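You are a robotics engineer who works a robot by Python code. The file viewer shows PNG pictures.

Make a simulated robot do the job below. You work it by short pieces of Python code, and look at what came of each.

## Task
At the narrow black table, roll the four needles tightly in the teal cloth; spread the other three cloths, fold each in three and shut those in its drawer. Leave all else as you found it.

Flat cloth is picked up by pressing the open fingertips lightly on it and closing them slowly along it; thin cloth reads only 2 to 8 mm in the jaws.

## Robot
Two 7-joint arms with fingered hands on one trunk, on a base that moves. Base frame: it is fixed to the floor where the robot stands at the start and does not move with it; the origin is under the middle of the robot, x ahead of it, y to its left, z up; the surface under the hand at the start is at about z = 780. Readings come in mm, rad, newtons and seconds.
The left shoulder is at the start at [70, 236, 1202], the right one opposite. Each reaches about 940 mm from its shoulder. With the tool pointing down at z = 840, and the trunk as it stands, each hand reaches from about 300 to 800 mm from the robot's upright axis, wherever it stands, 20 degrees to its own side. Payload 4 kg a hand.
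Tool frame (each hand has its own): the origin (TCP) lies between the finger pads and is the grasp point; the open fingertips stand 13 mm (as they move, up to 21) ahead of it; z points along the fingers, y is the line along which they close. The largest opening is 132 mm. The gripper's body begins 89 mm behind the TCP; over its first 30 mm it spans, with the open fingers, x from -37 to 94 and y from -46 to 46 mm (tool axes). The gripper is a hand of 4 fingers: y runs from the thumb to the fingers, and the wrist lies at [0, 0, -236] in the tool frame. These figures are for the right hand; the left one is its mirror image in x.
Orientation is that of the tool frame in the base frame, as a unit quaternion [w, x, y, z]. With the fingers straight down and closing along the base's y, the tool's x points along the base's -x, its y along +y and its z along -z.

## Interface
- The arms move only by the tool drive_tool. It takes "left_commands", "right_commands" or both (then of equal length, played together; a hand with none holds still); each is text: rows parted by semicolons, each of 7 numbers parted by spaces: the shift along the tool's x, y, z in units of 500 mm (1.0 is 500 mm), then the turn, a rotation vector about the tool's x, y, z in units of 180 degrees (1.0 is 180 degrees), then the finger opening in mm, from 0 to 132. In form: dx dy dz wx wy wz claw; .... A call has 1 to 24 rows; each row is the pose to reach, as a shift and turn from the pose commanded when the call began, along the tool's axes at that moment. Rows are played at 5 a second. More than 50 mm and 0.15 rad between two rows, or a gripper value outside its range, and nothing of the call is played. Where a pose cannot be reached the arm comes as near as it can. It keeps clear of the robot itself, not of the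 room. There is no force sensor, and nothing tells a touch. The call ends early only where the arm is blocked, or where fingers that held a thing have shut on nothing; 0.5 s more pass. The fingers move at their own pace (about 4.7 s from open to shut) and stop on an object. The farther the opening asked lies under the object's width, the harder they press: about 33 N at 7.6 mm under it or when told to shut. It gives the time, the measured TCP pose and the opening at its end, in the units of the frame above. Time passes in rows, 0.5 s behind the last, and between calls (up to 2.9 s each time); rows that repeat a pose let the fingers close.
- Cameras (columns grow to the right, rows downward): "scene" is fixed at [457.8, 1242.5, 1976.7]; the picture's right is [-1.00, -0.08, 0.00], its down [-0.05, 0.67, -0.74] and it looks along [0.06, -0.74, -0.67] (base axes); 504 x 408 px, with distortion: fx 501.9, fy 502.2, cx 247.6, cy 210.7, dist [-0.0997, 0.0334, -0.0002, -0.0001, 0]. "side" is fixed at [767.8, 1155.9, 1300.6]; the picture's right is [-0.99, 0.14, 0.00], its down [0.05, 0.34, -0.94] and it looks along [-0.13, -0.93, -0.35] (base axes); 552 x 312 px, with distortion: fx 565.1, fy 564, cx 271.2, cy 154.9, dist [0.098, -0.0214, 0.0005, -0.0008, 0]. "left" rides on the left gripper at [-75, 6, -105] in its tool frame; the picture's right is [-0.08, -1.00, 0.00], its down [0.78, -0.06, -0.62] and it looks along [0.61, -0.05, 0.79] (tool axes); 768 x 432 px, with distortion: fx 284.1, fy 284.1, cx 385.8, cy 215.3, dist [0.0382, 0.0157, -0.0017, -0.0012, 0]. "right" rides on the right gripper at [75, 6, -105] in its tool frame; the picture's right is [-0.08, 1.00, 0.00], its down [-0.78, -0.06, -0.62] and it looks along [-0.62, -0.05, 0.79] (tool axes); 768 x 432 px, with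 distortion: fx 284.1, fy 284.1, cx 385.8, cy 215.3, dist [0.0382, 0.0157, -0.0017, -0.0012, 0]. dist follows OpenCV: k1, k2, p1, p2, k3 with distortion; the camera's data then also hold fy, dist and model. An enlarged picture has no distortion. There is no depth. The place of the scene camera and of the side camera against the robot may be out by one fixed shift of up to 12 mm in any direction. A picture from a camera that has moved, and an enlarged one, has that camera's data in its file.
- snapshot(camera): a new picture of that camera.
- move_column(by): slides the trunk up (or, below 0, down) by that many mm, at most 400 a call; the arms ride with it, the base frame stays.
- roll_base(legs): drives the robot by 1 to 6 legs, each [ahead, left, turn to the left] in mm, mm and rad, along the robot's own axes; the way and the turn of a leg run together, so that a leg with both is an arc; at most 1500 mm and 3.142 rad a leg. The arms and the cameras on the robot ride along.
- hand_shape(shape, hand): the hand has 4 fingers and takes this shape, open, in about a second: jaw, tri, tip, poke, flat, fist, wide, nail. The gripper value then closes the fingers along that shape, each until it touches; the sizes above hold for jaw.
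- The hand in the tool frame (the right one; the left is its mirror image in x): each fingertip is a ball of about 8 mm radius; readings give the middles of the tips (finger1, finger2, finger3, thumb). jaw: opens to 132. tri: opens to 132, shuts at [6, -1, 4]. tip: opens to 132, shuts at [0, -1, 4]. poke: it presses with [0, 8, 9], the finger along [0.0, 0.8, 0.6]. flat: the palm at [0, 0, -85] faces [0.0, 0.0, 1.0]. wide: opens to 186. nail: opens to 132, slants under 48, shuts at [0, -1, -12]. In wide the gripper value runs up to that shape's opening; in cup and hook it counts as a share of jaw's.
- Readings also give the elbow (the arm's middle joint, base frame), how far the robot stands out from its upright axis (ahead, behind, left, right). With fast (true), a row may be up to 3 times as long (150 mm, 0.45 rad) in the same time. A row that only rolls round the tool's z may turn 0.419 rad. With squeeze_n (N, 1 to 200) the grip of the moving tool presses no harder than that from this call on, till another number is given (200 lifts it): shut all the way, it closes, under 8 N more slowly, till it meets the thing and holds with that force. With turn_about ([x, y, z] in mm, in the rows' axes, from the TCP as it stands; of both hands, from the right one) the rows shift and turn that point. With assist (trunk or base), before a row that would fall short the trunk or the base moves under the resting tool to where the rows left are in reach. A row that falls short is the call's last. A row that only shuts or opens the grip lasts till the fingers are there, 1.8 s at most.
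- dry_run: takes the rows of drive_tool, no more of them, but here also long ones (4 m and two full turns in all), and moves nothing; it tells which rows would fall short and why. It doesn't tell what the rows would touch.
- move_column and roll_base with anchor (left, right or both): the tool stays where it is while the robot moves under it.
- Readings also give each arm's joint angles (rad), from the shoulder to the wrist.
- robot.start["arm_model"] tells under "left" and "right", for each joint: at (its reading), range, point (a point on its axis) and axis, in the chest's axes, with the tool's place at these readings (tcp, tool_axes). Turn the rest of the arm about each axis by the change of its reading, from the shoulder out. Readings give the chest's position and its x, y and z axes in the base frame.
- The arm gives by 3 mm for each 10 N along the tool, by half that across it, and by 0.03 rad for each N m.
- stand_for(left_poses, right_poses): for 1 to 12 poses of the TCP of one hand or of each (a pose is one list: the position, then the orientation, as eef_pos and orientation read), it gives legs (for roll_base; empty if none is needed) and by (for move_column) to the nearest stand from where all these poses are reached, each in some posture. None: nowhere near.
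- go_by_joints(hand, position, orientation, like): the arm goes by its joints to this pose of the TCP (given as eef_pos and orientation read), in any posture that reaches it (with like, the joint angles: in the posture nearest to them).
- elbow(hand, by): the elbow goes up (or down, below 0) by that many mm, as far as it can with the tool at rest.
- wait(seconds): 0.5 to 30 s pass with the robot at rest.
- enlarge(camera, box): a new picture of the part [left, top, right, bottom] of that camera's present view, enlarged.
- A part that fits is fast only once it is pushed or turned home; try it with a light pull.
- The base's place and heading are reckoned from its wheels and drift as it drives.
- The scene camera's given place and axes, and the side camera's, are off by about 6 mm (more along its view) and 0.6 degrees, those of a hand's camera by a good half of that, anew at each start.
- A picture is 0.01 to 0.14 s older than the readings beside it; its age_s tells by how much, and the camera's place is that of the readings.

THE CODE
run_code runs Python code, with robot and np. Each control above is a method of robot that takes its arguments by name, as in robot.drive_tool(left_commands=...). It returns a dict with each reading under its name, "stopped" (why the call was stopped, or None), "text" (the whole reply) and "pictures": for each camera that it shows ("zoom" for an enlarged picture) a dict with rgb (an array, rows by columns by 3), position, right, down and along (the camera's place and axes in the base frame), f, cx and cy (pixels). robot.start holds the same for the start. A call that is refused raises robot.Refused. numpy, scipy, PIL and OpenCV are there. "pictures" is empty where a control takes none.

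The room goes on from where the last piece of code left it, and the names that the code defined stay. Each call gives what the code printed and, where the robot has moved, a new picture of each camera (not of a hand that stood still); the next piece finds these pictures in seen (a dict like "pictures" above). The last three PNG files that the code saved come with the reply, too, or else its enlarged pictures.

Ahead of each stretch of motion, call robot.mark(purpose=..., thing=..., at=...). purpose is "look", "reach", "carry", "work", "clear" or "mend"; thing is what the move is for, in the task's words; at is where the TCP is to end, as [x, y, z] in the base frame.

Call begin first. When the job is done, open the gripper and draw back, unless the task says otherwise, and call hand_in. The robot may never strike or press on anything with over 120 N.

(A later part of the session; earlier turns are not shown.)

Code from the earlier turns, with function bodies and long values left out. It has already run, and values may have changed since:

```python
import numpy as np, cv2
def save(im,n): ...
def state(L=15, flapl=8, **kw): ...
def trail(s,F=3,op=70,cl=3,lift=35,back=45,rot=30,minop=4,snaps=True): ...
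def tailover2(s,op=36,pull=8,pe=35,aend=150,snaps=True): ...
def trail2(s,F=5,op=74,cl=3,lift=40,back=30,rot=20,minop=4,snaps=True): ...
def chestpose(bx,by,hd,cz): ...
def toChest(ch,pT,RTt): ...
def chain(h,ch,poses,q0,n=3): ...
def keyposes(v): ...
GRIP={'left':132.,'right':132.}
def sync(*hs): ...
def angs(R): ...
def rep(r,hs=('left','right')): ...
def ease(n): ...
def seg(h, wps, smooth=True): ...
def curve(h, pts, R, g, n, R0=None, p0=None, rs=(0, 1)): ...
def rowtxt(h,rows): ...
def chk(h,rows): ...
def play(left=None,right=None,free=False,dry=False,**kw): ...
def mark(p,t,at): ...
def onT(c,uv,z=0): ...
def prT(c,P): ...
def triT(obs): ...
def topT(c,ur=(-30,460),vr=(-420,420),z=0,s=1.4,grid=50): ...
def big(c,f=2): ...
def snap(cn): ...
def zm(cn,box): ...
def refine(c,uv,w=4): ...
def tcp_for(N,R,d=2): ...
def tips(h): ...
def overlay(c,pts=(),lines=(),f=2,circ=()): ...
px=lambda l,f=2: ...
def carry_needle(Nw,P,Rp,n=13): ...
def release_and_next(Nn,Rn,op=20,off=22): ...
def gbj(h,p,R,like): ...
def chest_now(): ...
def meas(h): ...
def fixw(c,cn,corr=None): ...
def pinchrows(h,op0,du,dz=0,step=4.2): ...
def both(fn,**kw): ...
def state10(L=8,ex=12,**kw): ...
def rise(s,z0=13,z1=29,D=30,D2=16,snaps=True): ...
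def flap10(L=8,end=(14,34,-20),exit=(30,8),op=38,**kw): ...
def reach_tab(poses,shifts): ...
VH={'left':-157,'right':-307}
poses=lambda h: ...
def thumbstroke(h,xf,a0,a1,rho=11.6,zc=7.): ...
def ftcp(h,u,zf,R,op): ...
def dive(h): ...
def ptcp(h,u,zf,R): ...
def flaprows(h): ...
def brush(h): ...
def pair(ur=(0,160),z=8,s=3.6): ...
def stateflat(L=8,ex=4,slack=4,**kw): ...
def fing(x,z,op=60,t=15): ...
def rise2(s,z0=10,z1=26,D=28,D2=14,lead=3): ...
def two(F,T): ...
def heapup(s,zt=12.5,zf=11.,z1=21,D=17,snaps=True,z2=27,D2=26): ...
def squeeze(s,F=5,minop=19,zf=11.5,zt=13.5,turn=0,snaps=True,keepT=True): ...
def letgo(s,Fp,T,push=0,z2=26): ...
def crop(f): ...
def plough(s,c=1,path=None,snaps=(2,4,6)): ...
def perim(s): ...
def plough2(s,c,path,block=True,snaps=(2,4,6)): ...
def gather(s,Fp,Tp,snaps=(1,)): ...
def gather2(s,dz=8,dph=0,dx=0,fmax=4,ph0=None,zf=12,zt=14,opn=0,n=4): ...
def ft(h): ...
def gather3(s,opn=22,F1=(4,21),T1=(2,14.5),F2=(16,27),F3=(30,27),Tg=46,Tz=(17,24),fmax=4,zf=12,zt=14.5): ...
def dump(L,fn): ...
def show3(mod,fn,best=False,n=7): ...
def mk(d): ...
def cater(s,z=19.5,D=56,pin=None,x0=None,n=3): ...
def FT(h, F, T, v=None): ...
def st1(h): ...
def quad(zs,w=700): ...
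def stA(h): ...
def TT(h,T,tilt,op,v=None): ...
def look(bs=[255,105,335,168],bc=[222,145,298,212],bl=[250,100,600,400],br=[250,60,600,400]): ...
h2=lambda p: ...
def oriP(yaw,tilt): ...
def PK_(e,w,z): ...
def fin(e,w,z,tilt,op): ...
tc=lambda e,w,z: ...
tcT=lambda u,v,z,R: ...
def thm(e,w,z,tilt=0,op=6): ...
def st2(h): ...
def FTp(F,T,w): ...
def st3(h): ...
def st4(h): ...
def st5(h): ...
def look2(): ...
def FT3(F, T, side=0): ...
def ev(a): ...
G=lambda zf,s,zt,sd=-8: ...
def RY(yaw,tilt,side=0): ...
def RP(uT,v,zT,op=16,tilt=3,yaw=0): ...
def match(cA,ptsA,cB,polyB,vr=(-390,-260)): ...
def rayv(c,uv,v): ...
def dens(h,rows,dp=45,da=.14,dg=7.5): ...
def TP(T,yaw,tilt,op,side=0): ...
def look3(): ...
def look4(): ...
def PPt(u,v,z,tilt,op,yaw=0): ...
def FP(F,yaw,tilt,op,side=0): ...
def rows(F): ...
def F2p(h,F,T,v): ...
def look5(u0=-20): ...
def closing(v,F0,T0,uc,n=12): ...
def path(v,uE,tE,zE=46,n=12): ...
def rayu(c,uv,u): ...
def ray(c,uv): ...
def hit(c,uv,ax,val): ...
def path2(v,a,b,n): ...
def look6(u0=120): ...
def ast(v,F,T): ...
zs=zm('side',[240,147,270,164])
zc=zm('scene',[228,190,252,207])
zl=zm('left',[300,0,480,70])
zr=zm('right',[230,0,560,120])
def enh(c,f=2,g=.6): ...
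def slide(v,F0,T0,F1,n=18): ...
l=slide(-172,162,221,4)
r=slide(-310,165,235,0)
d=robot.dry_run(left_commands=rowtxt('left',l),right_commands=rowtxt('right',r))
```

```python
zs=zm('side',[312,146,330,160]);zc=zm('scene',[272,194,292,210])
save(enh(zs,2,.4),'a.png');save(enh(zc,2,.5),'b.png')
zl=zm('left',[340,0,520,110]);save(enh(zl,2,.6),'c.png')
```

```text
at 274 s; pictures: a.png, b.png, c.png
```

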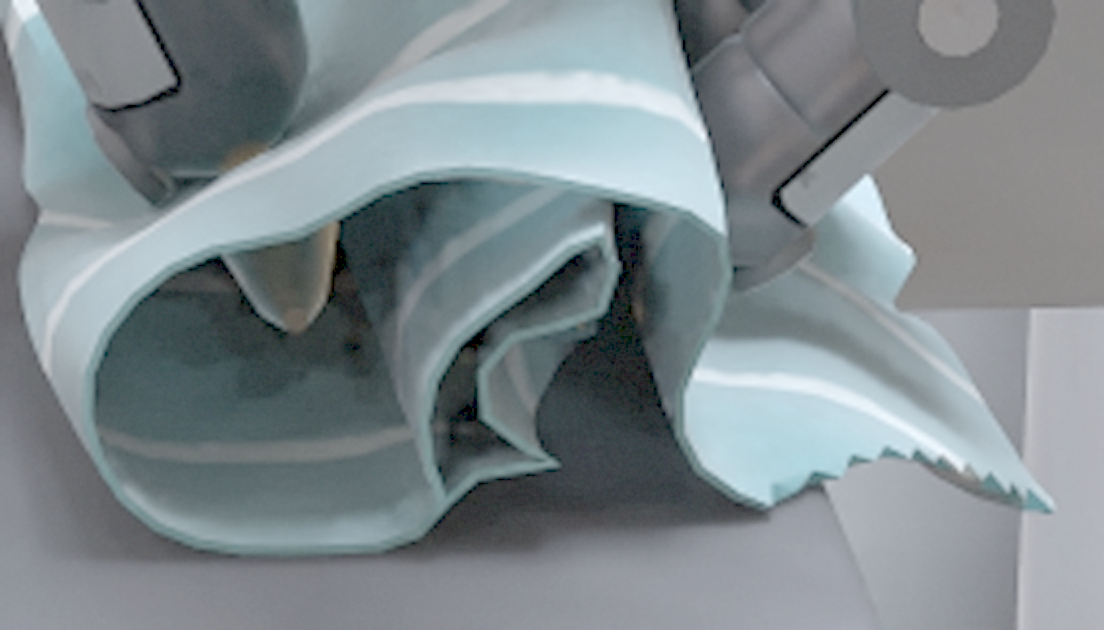

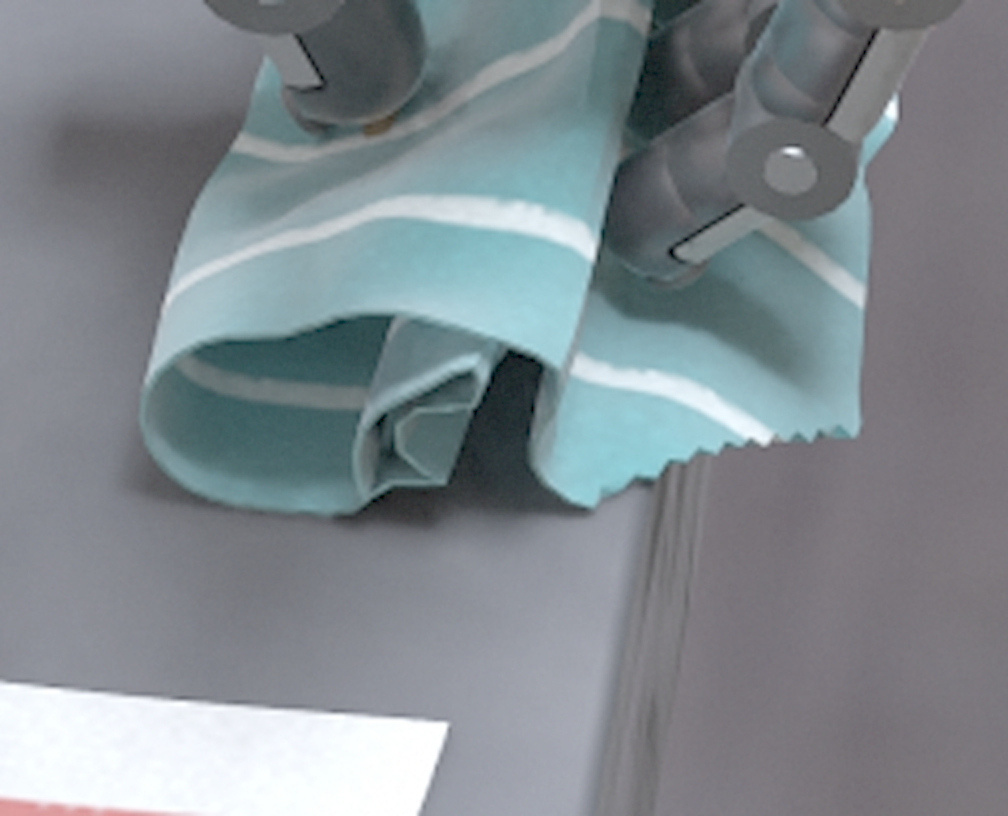

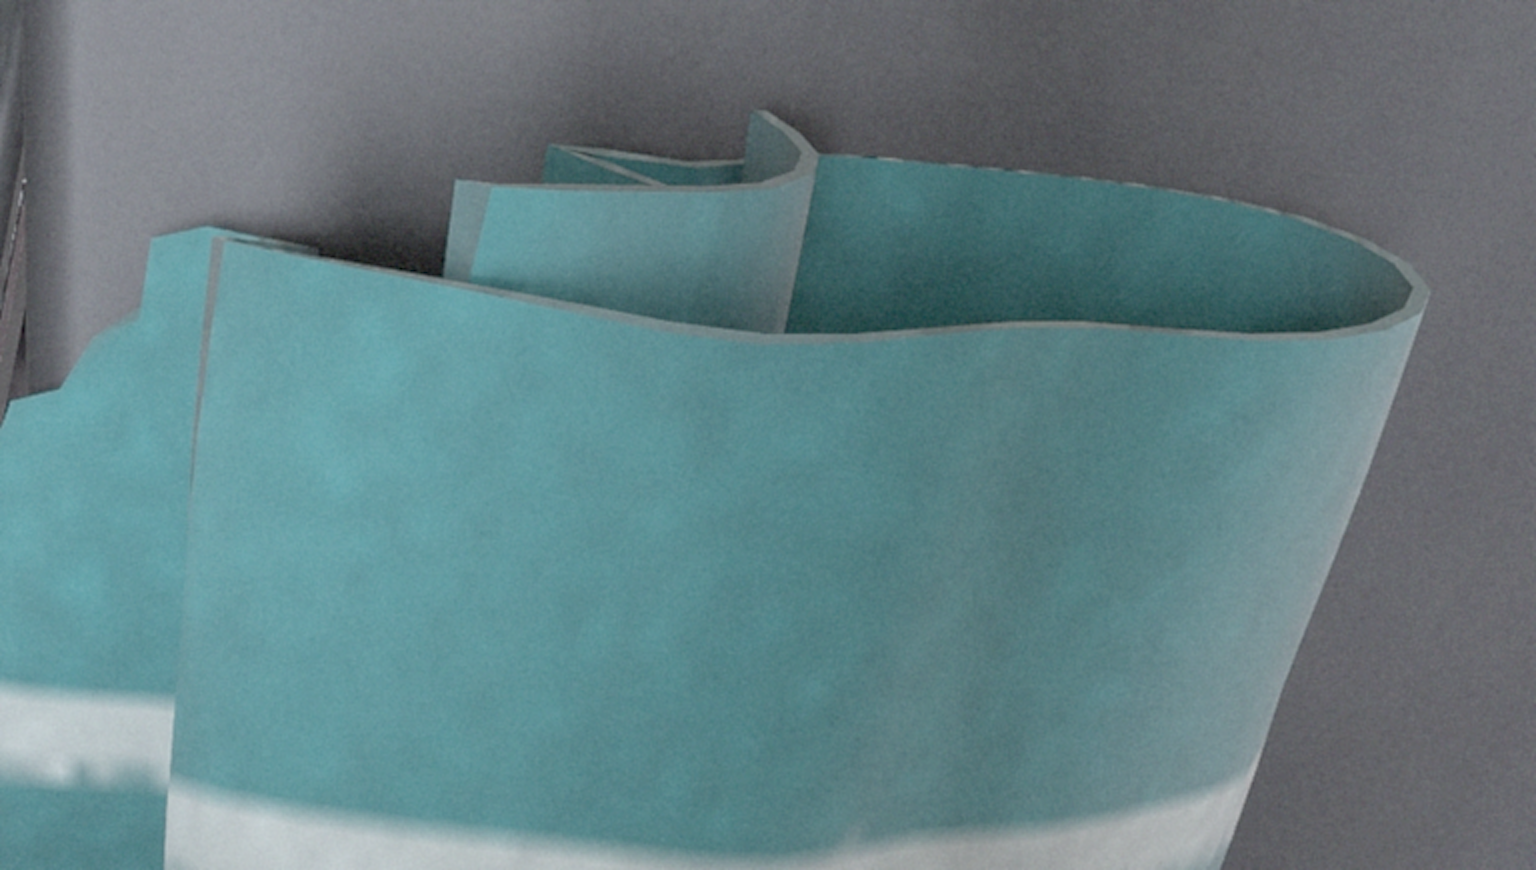

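```python
print(hit(zs,h2((640,290)),2,3),hit(zs,h2((295,322)),2,5))
e_=ease(9)
l=[FT3((5+39*s,-172,13.5),(47+43*s,-172,19+4*min(1,2*s))) for s in e_]
r=[FT3((1+41*s,-310,12.8),(46+42*s,-310,15+9*min(1,1.5*s))) for s in e_]
l=dens('left',l);r=dens('right',r)
mark('mend','teal cloth, roll',r[-1][0]);play(left=l,right=r,squeeze_n=6)
for h in VH: print(tips(h).round(1))
look5(-20)
save(enh(zm('side',[290,146,322,164]),2,.45),'a.png')
```

```text
[   9.7 -156.4    3. ] [  39.  -145.3    5. ]
left t=276.4 [  63.1 -172.3   24.5] {'tilt': 10.0, 'side': -0.1, 'yaw': 180.0} open 27.8 err [-2.1 -0.3  2. ] q [ 1.85  0.14 -2.1   2.1  -1.11 -0.15  0.56]
right t=276.4 [  63.4 -310.1   22.7] {'tilt': 12.4, 'side': -0.1, 'yaw': 180.0} open 28.6 err [ 0.4 -0.1  0.1] q [ 1.73  0.48 -2.02  2.15 -1.14 -0.3  -0.19]
[[  42.4 -149.2   15.7]
 [  42.3 -172.    16. ]
 [  41.8 -195.7   15.3]
 [  86.2 -171.6   25.1]]
[[  42.6 -333.3   12.4]
 [  41.7 -310.6   13.3]
 [  42.3 -286.5   12.6]
 [  87.8 -310.5   24.1]]
at 276 s; pictures: scene, right, left, side, z.png, pair.png, a.png
```

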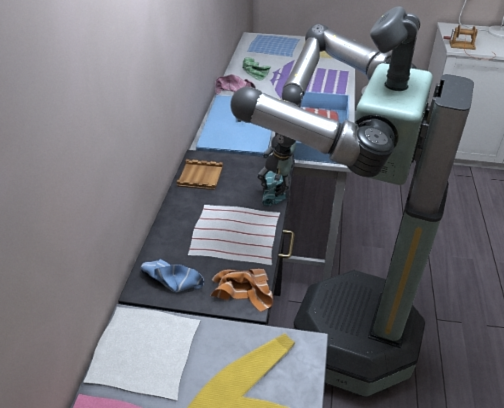

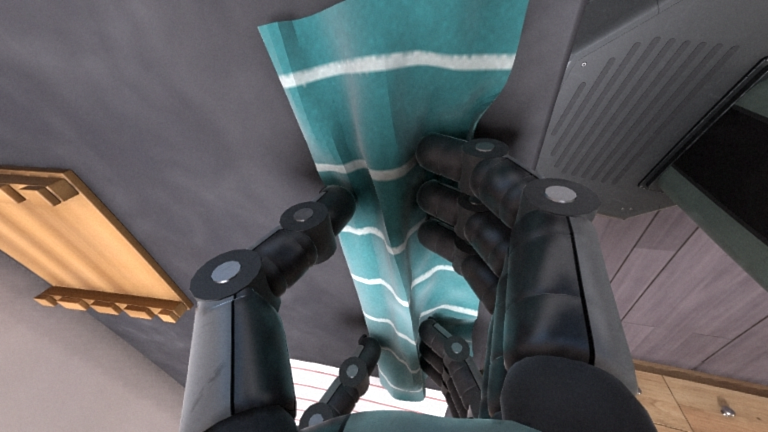

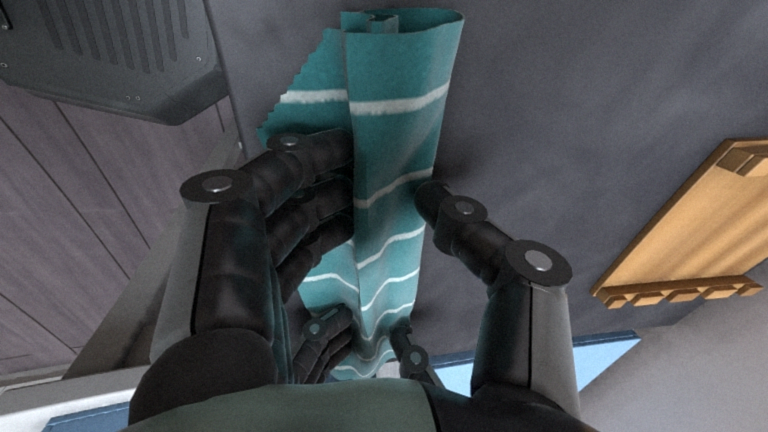

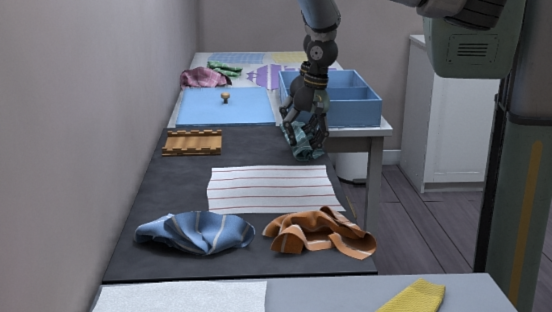

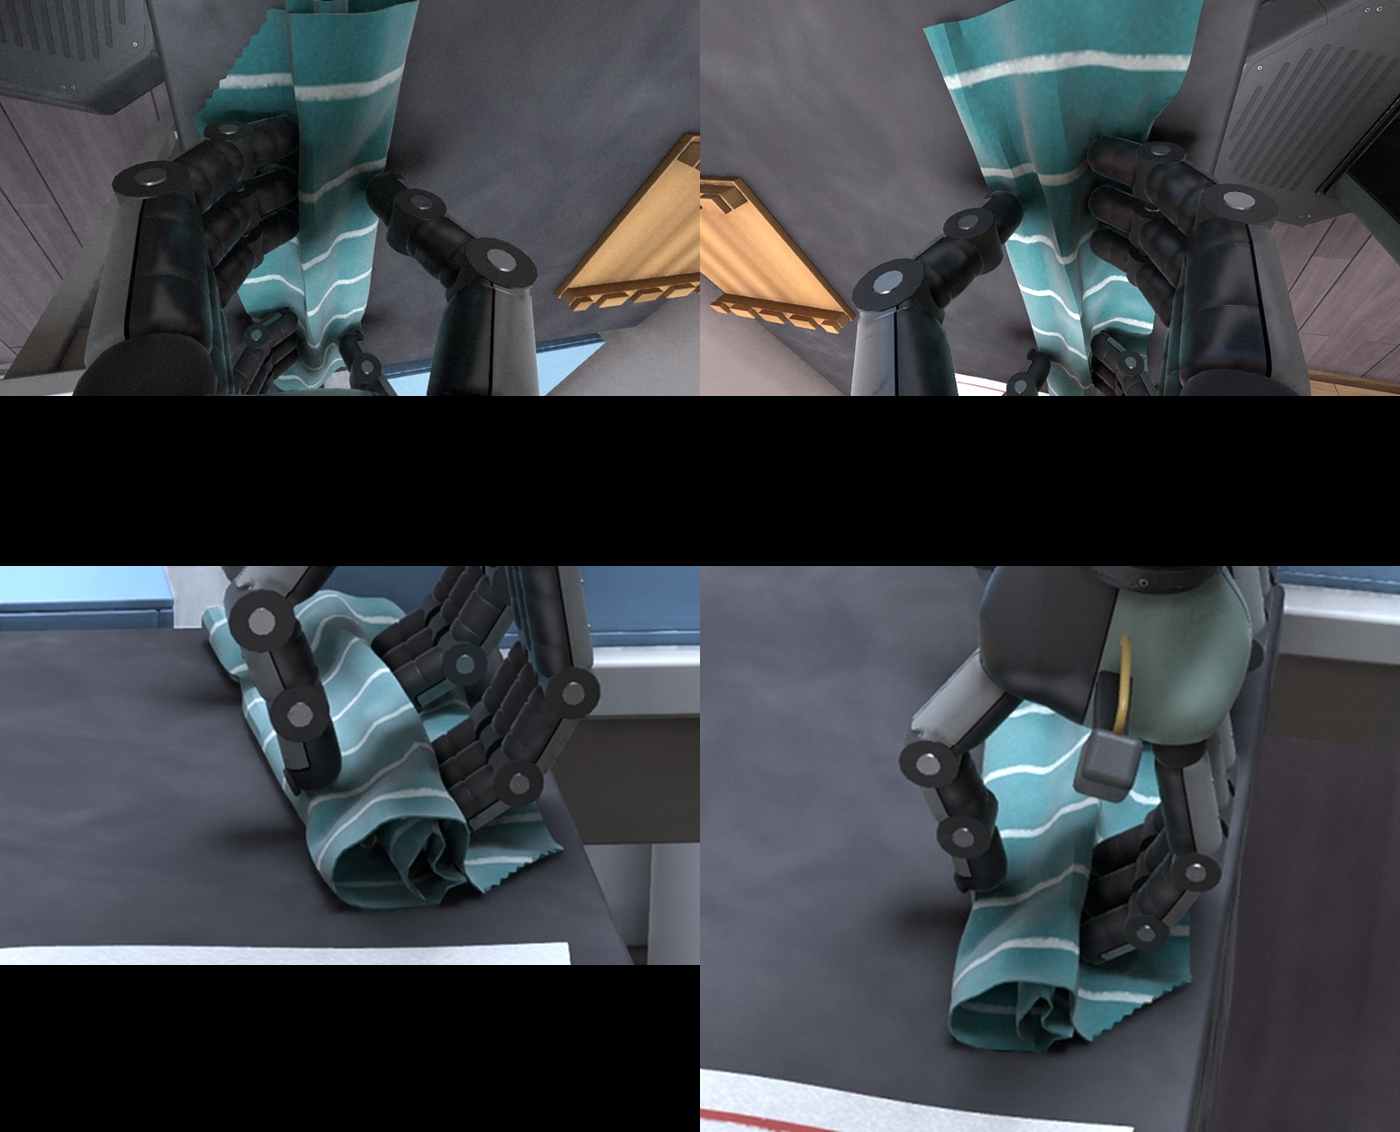

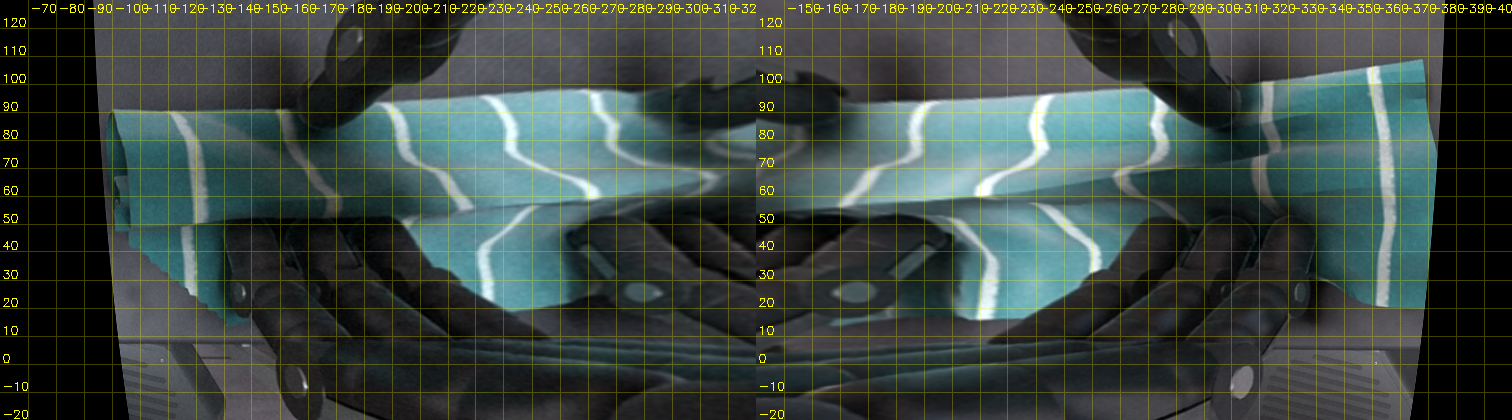

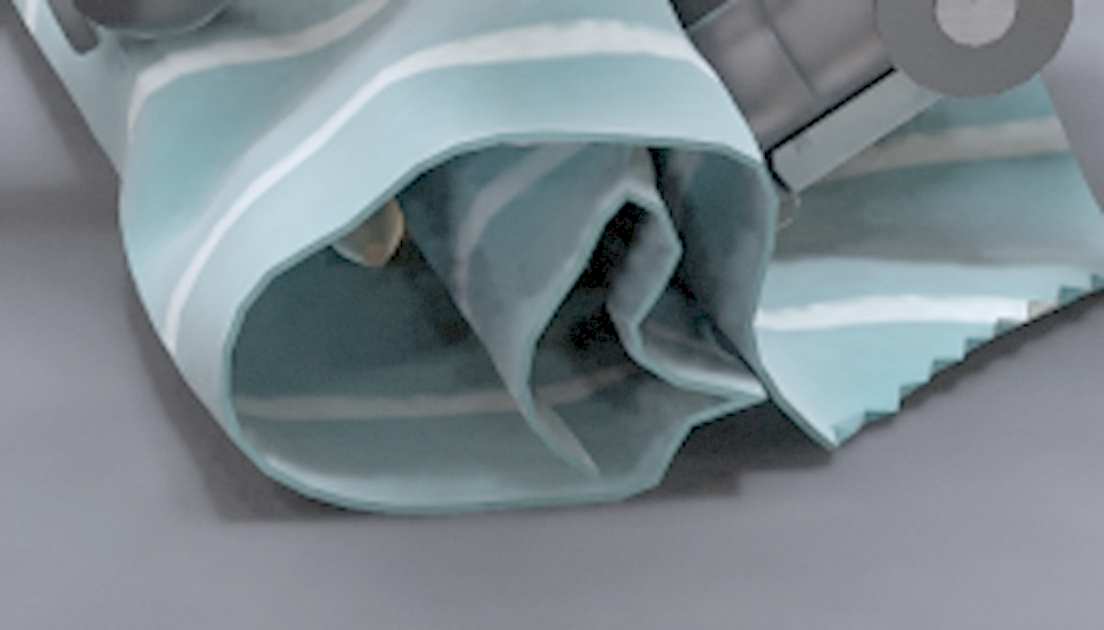

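```python
l=[FT3((42,-172,13),(87,-172,20)),FT3((39,-172,11.5),(88,-172,16.5)),FT3((36,-172,10.3),(88,-172,15))]
r=[FT3((41,-310,12),(90,-310,20)),FT3((40,-310,11),(92,-310,16.5)),FT3((39,-310,10.3),(92,-310,15))]
for i in range(1,7):
    l.append(FT3((36-5*i,-172,10.3),(88,-172,15)));r.append(FT3((39-5.5*i,-310,10.3),(92,-310,15)))
l=dens('left',l);r=dens('right',r)
mark('mend','teal cloth, tail',r[-1][0]);play(left=l,right=r,squeeze_n=6)
for h in VH: print(tips(h).round(1))
look5(-40)
save(enh(zm('side',[290,142,330,166]),2,.5),'a.png')
```

```text
left t=278.7 [  43.  -172.3   19.9] {'tilt': 2.2, 'side': -0.3, 'yaw': -179.8} open 62.1 err [-2.8 -0.3  2.8] q [ 1.83  0.18 -2.09  2.08 -1.05 -0.04  0.49]
right t=278.7 [  49.5 -308.6   19.2] {'tilt': 2.4, 'side': 0.1, 'yaw': -179.9} open 71.3 err [1.6 1.4 2.1] q [ 1.74  0.45 -2.01  2.06 -1.17 -0.08 -0.24]
[[   4.2 -149.6   13.2]
 [   3.8 -173.    13.1]
 [   4.5 -195.    12.8]
 [  84.4 -172.4   17.4]]
[[   1.9 -331.5   12.1]
 [   2.5 -308.9   12.8]
 [   2.3 -285.9   12.2]
 [  92.9 -308.4   17.1]]
at 279 s; pictures: scene, right, left, side, z.png, pair.png, a.png
```

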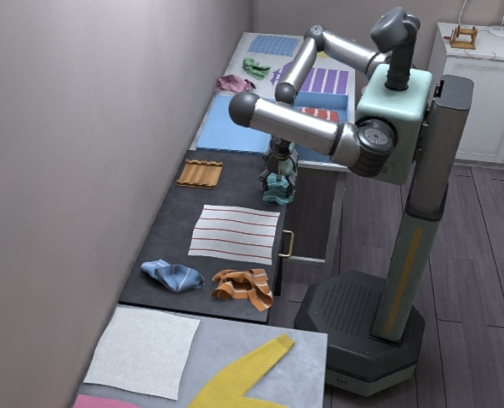

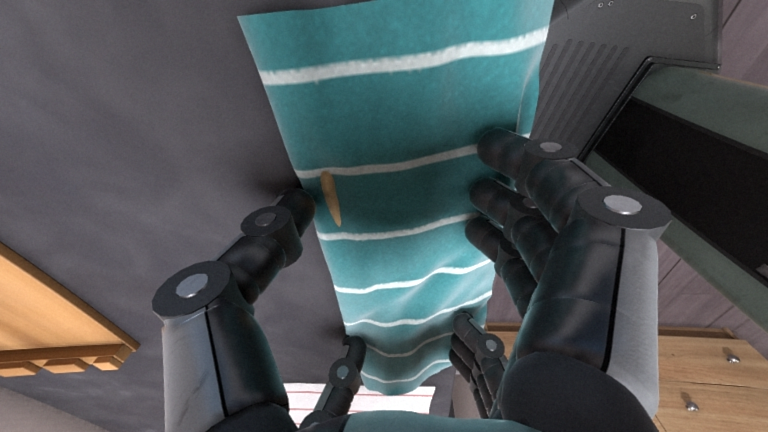

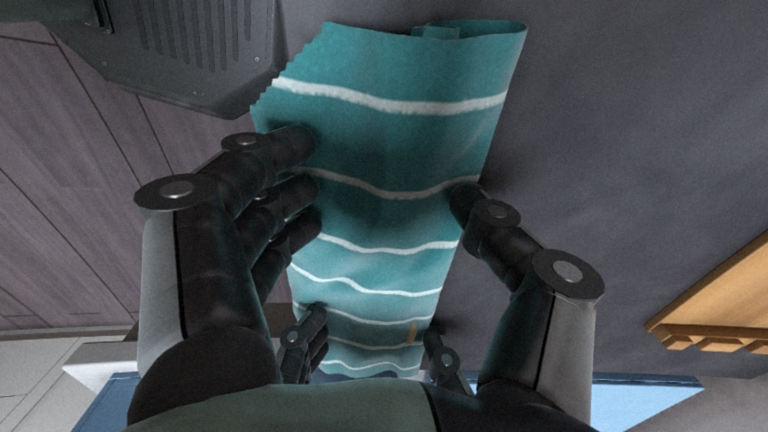

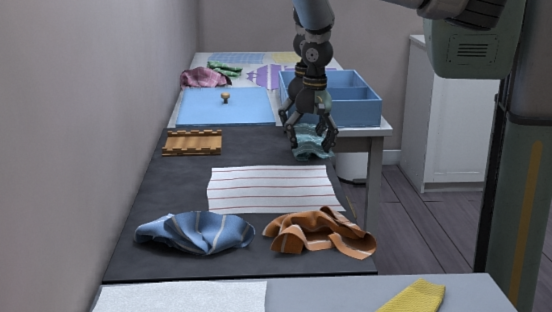

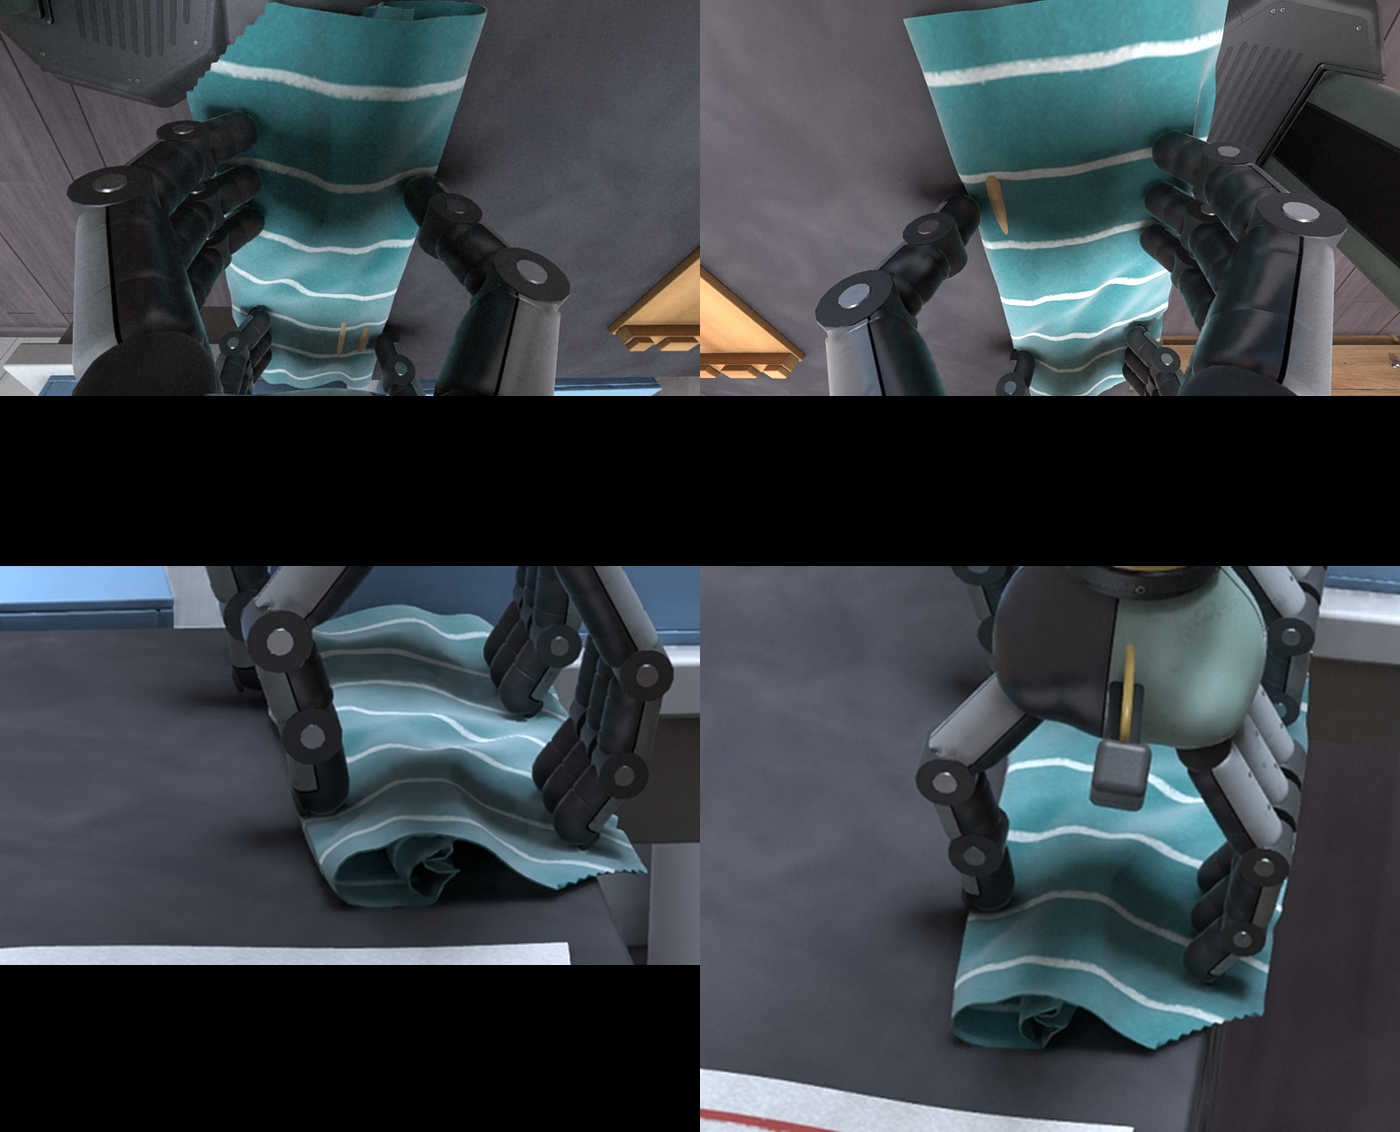

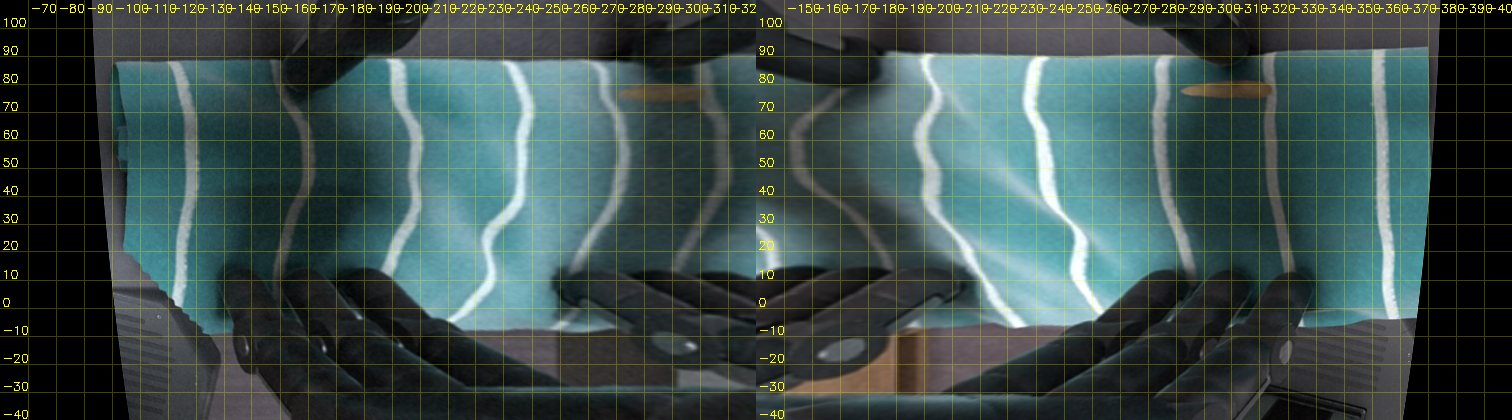

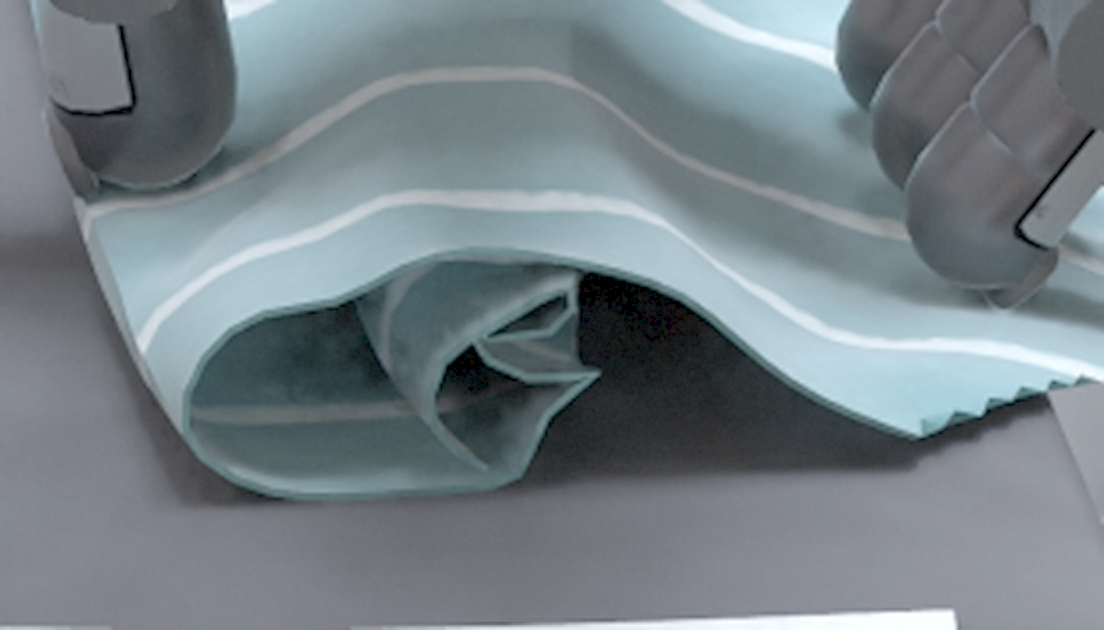

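```python
def pre(v,T0,op0):
    a=[FT3((8,v,14.5),(T0,v,17)),FT3((14,v,13.5),(T0,v,16)),FT3((15,v,10.5),(T0,v,15)),FT3((10,v,10.3),(T0-5,v,15)),FT3((4,v,10.3),(T0-11,v,15))]
    o=a[-1][2]
    for F,t,k in[((2,16),7,1),((-6,20),13,2),((-17,21),19,3),((-28,19),25,4),((-36,14),30,5)]:
        a.append(FP((F[0],v,F[1]),0,t,min(90,o+5.5*k)))
    return a
l=dens('left',pre(-172,88,62));r=dens('right',pre(-310,91,71))
d=robot.dry_run(left_commands=rowtxt('left',l),right_commands=rowtxt('right',r));print(d['text'][:200],len(l),len(r),l[-1][2],r[-1][2])
if 'every row is in reach' in d['text']:
    mark('reach','teal cloth, hem',r[-1][0]);play(left=l,right=r,squeeze_n=10)
    for h in VH: print(tips(h).round(1))
    look5(-50)
    save(enh(zm('side',[296,135,345,168]),2,.7),'a.png')
```

```text
every row is in reach
left fingertips at the last pose, as now bent (base frame): [[400.0, -163.0, 818.0], [398.0, -186.0, 818.0], [396.0, -209.0, 817.0], [468.0, -192.0, 859.0]]
right fingertips at t 10 10 82.64430941638591 85.63862357568595
STOPPED stopped in row 4 (right hand): the held thing left the tool; the commanded pose is now the measured one
left t=280.1 [  48.2 -172.2   20.4] {'tilt': 1.4, 'side': -0.3, 'yaw': -179.9} open 55.6 err [ 44.   -0.2 -22.6] q [ 1.83  0.2  -2.09  2.06 -1.04 -0.02  0.46]
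right t=280.1 [  52.9 -309.1   19.2] {'tilt': 1.8, 'side': -0.2, 'yaw': -179.8} open 58.1 err [ 47.4   0.9 -24.5] q [ 1.73  0.44 -2.    2.03 -1.18 -0.06 -0.25]
[[  12.2 -149.1   14.2]
 [  11.9 -172.6   14. ]
 [  12.7 -194.8   15. ]
 [  85.1 -172.6   17.9]]
[[  15.7 -332.5   13.5]
 [  15.4 -309.6   12. ]
 [  16.9 -285.6   11.2]
 [  90.8 -308.9   16.4]]
at 280 s; pictures: scene, right, left, side, z.png, pair.png, a.png
```

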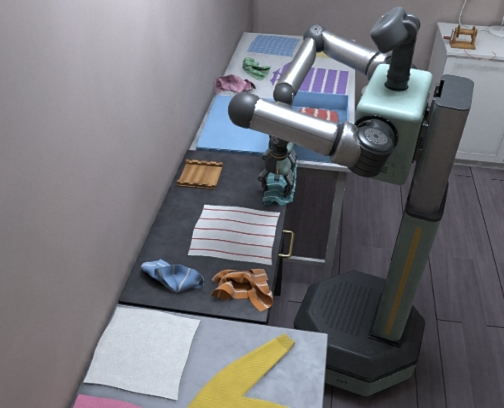

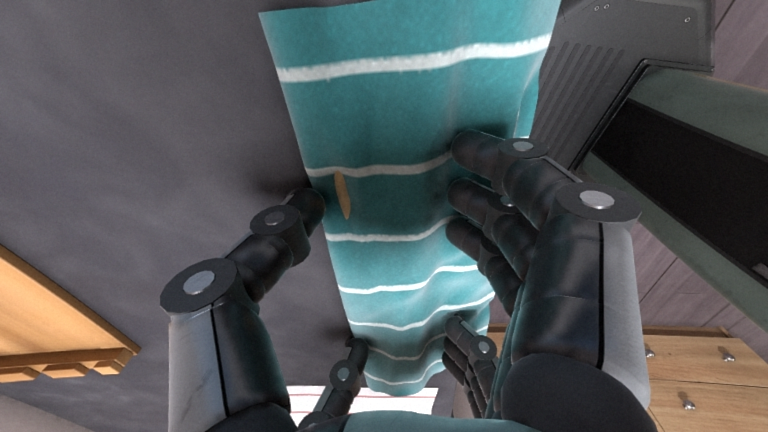

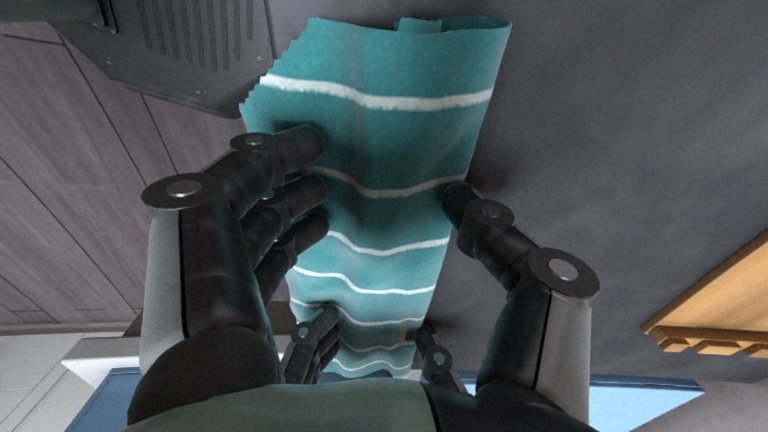

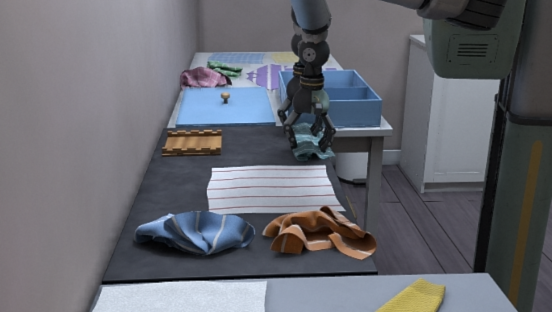

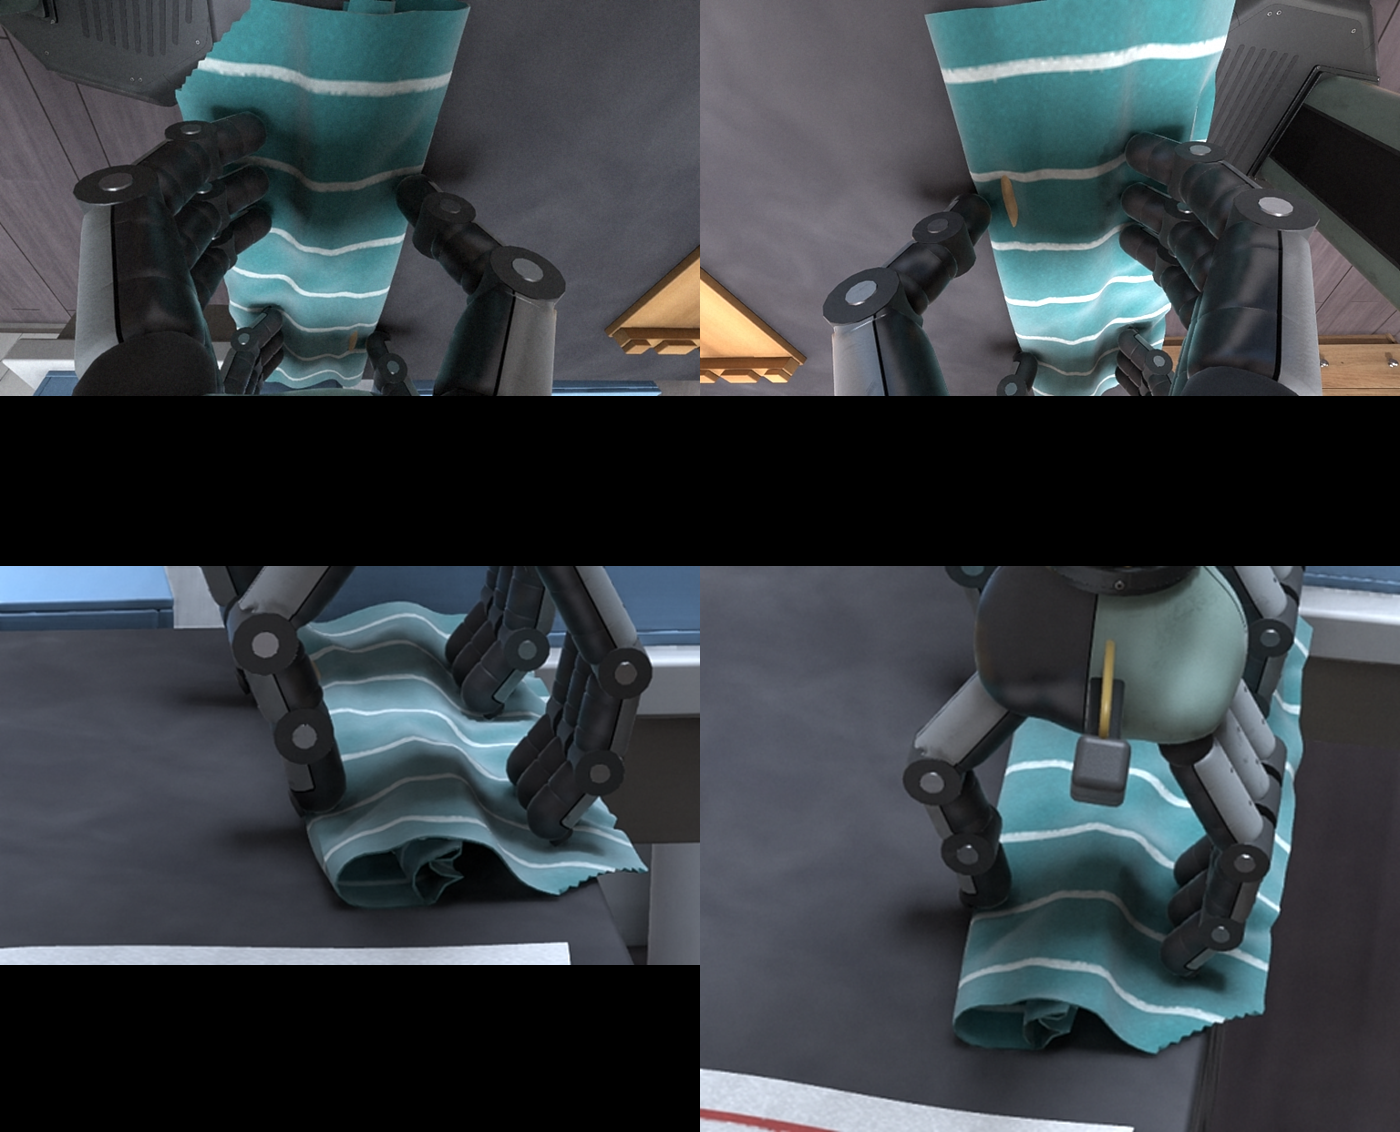

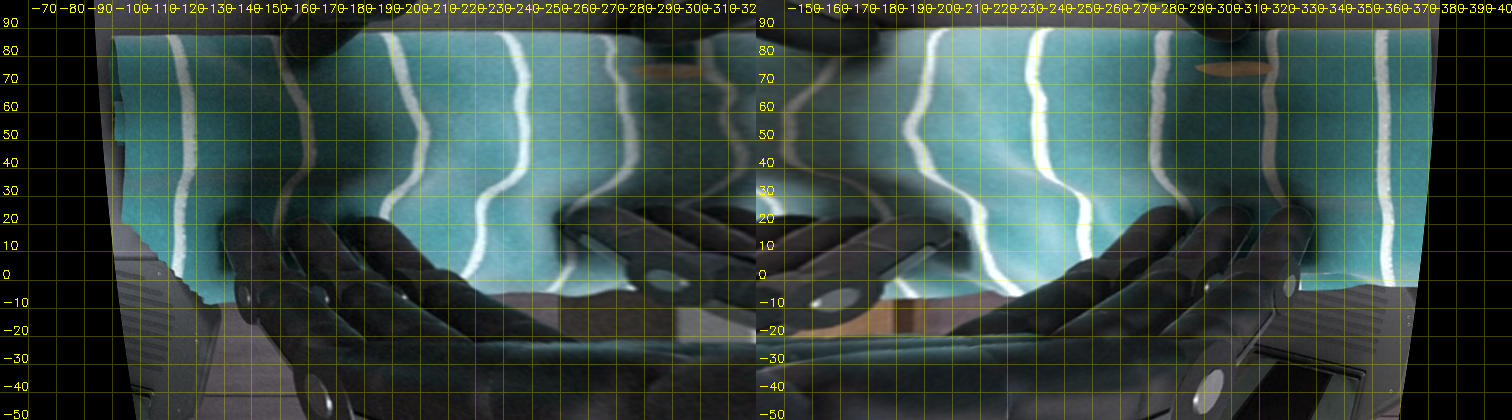

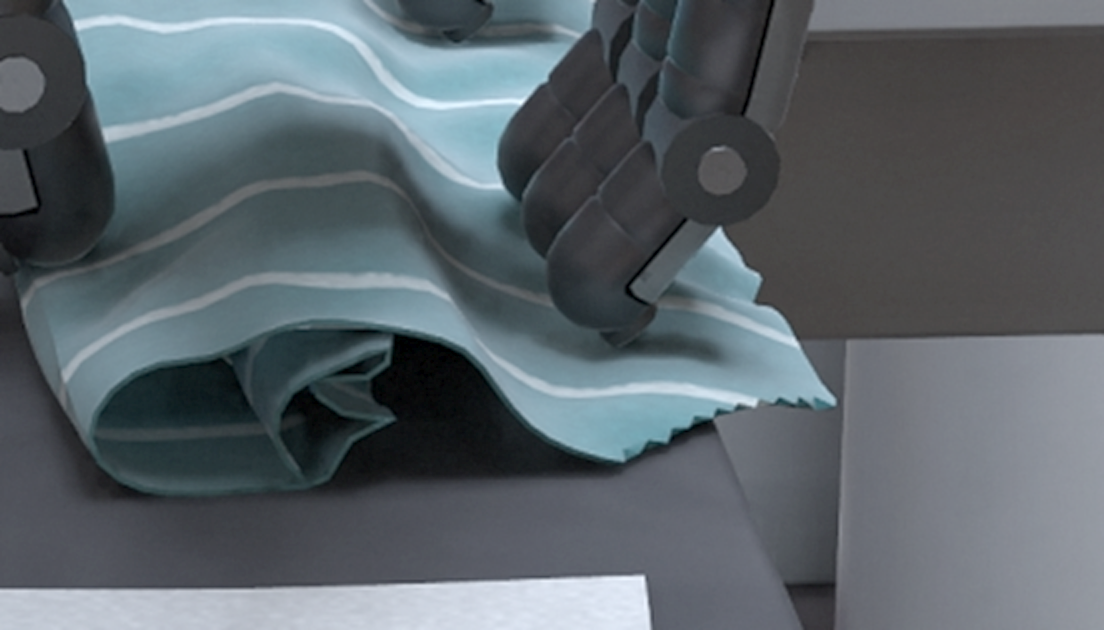

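```python
GRIP['left']=55.6;GRIP['right']=58.1
def pre(v,F0,T0):
    a=[FT3((F0,v,10.3),(T0,v,15)),FT3((F0-6,v,10),(T0-5,v,15)),FT3((F0-12,v,10),(T0-10,v,15))]
    o=a[-1][2]
    for F,t,k in[((0,15),6,1),((-4,20),11,2),((-11,22),16,3),((-20,21),21,4),((-29,18),26,5),((-36,14),30,6)]:
        a.append(FP((F[0],v,F[1]),0,t,min(90,o+5.5*k)))
    return a
l=dens('left',pre(-172,14,87));r=dens('right',pre(-310,14,90))
mark('reach','teal cloth, hem',r[-1][0]);play(left=l,right=r,squeeze_n=10)
for h in VH: print(tips(h).round(1))
look5(-50)
save(enh(zm('side',[296,135,345,168]),2,.7),'a.png')
```

```text
left t=282.4 [   6.8 -172.6   44.5] {'tilt': 30.0, 'side': -0.1, 'yaw': 179.9} open 84.8 err [-0.6 -0.6 -0.3] q [ 1.96 -0.32 -2.11  2.31 -1.33 -0.32  1.26]
right t=282.4 [   7.8 -311.1   43.2] {'tilt': 30.0, 'side': 0.2, 'yaw': 179.5} open 86.1 err [ 0.4 -1.1 -1.6] q [ 1.67  0.45 -2.03  2.52 -1.38 -0.79  0.27]
[[ -36.8 -150.1   13.2]
 [ -35.9 -172.1   14.9]
 [ -35.5 -195.5   13.9]
 [  54.4 -172.7   69.2]]
[[ -34.8 -334.3   12.9]
 [ -35.1 -311.5   12.7]
 [ -34.9 -288.2   12.5]
 [  56.6 -311.3   67.1]]
at 282 s; pictures: scene, right, left, side, z.png, pair.png, a.png
```

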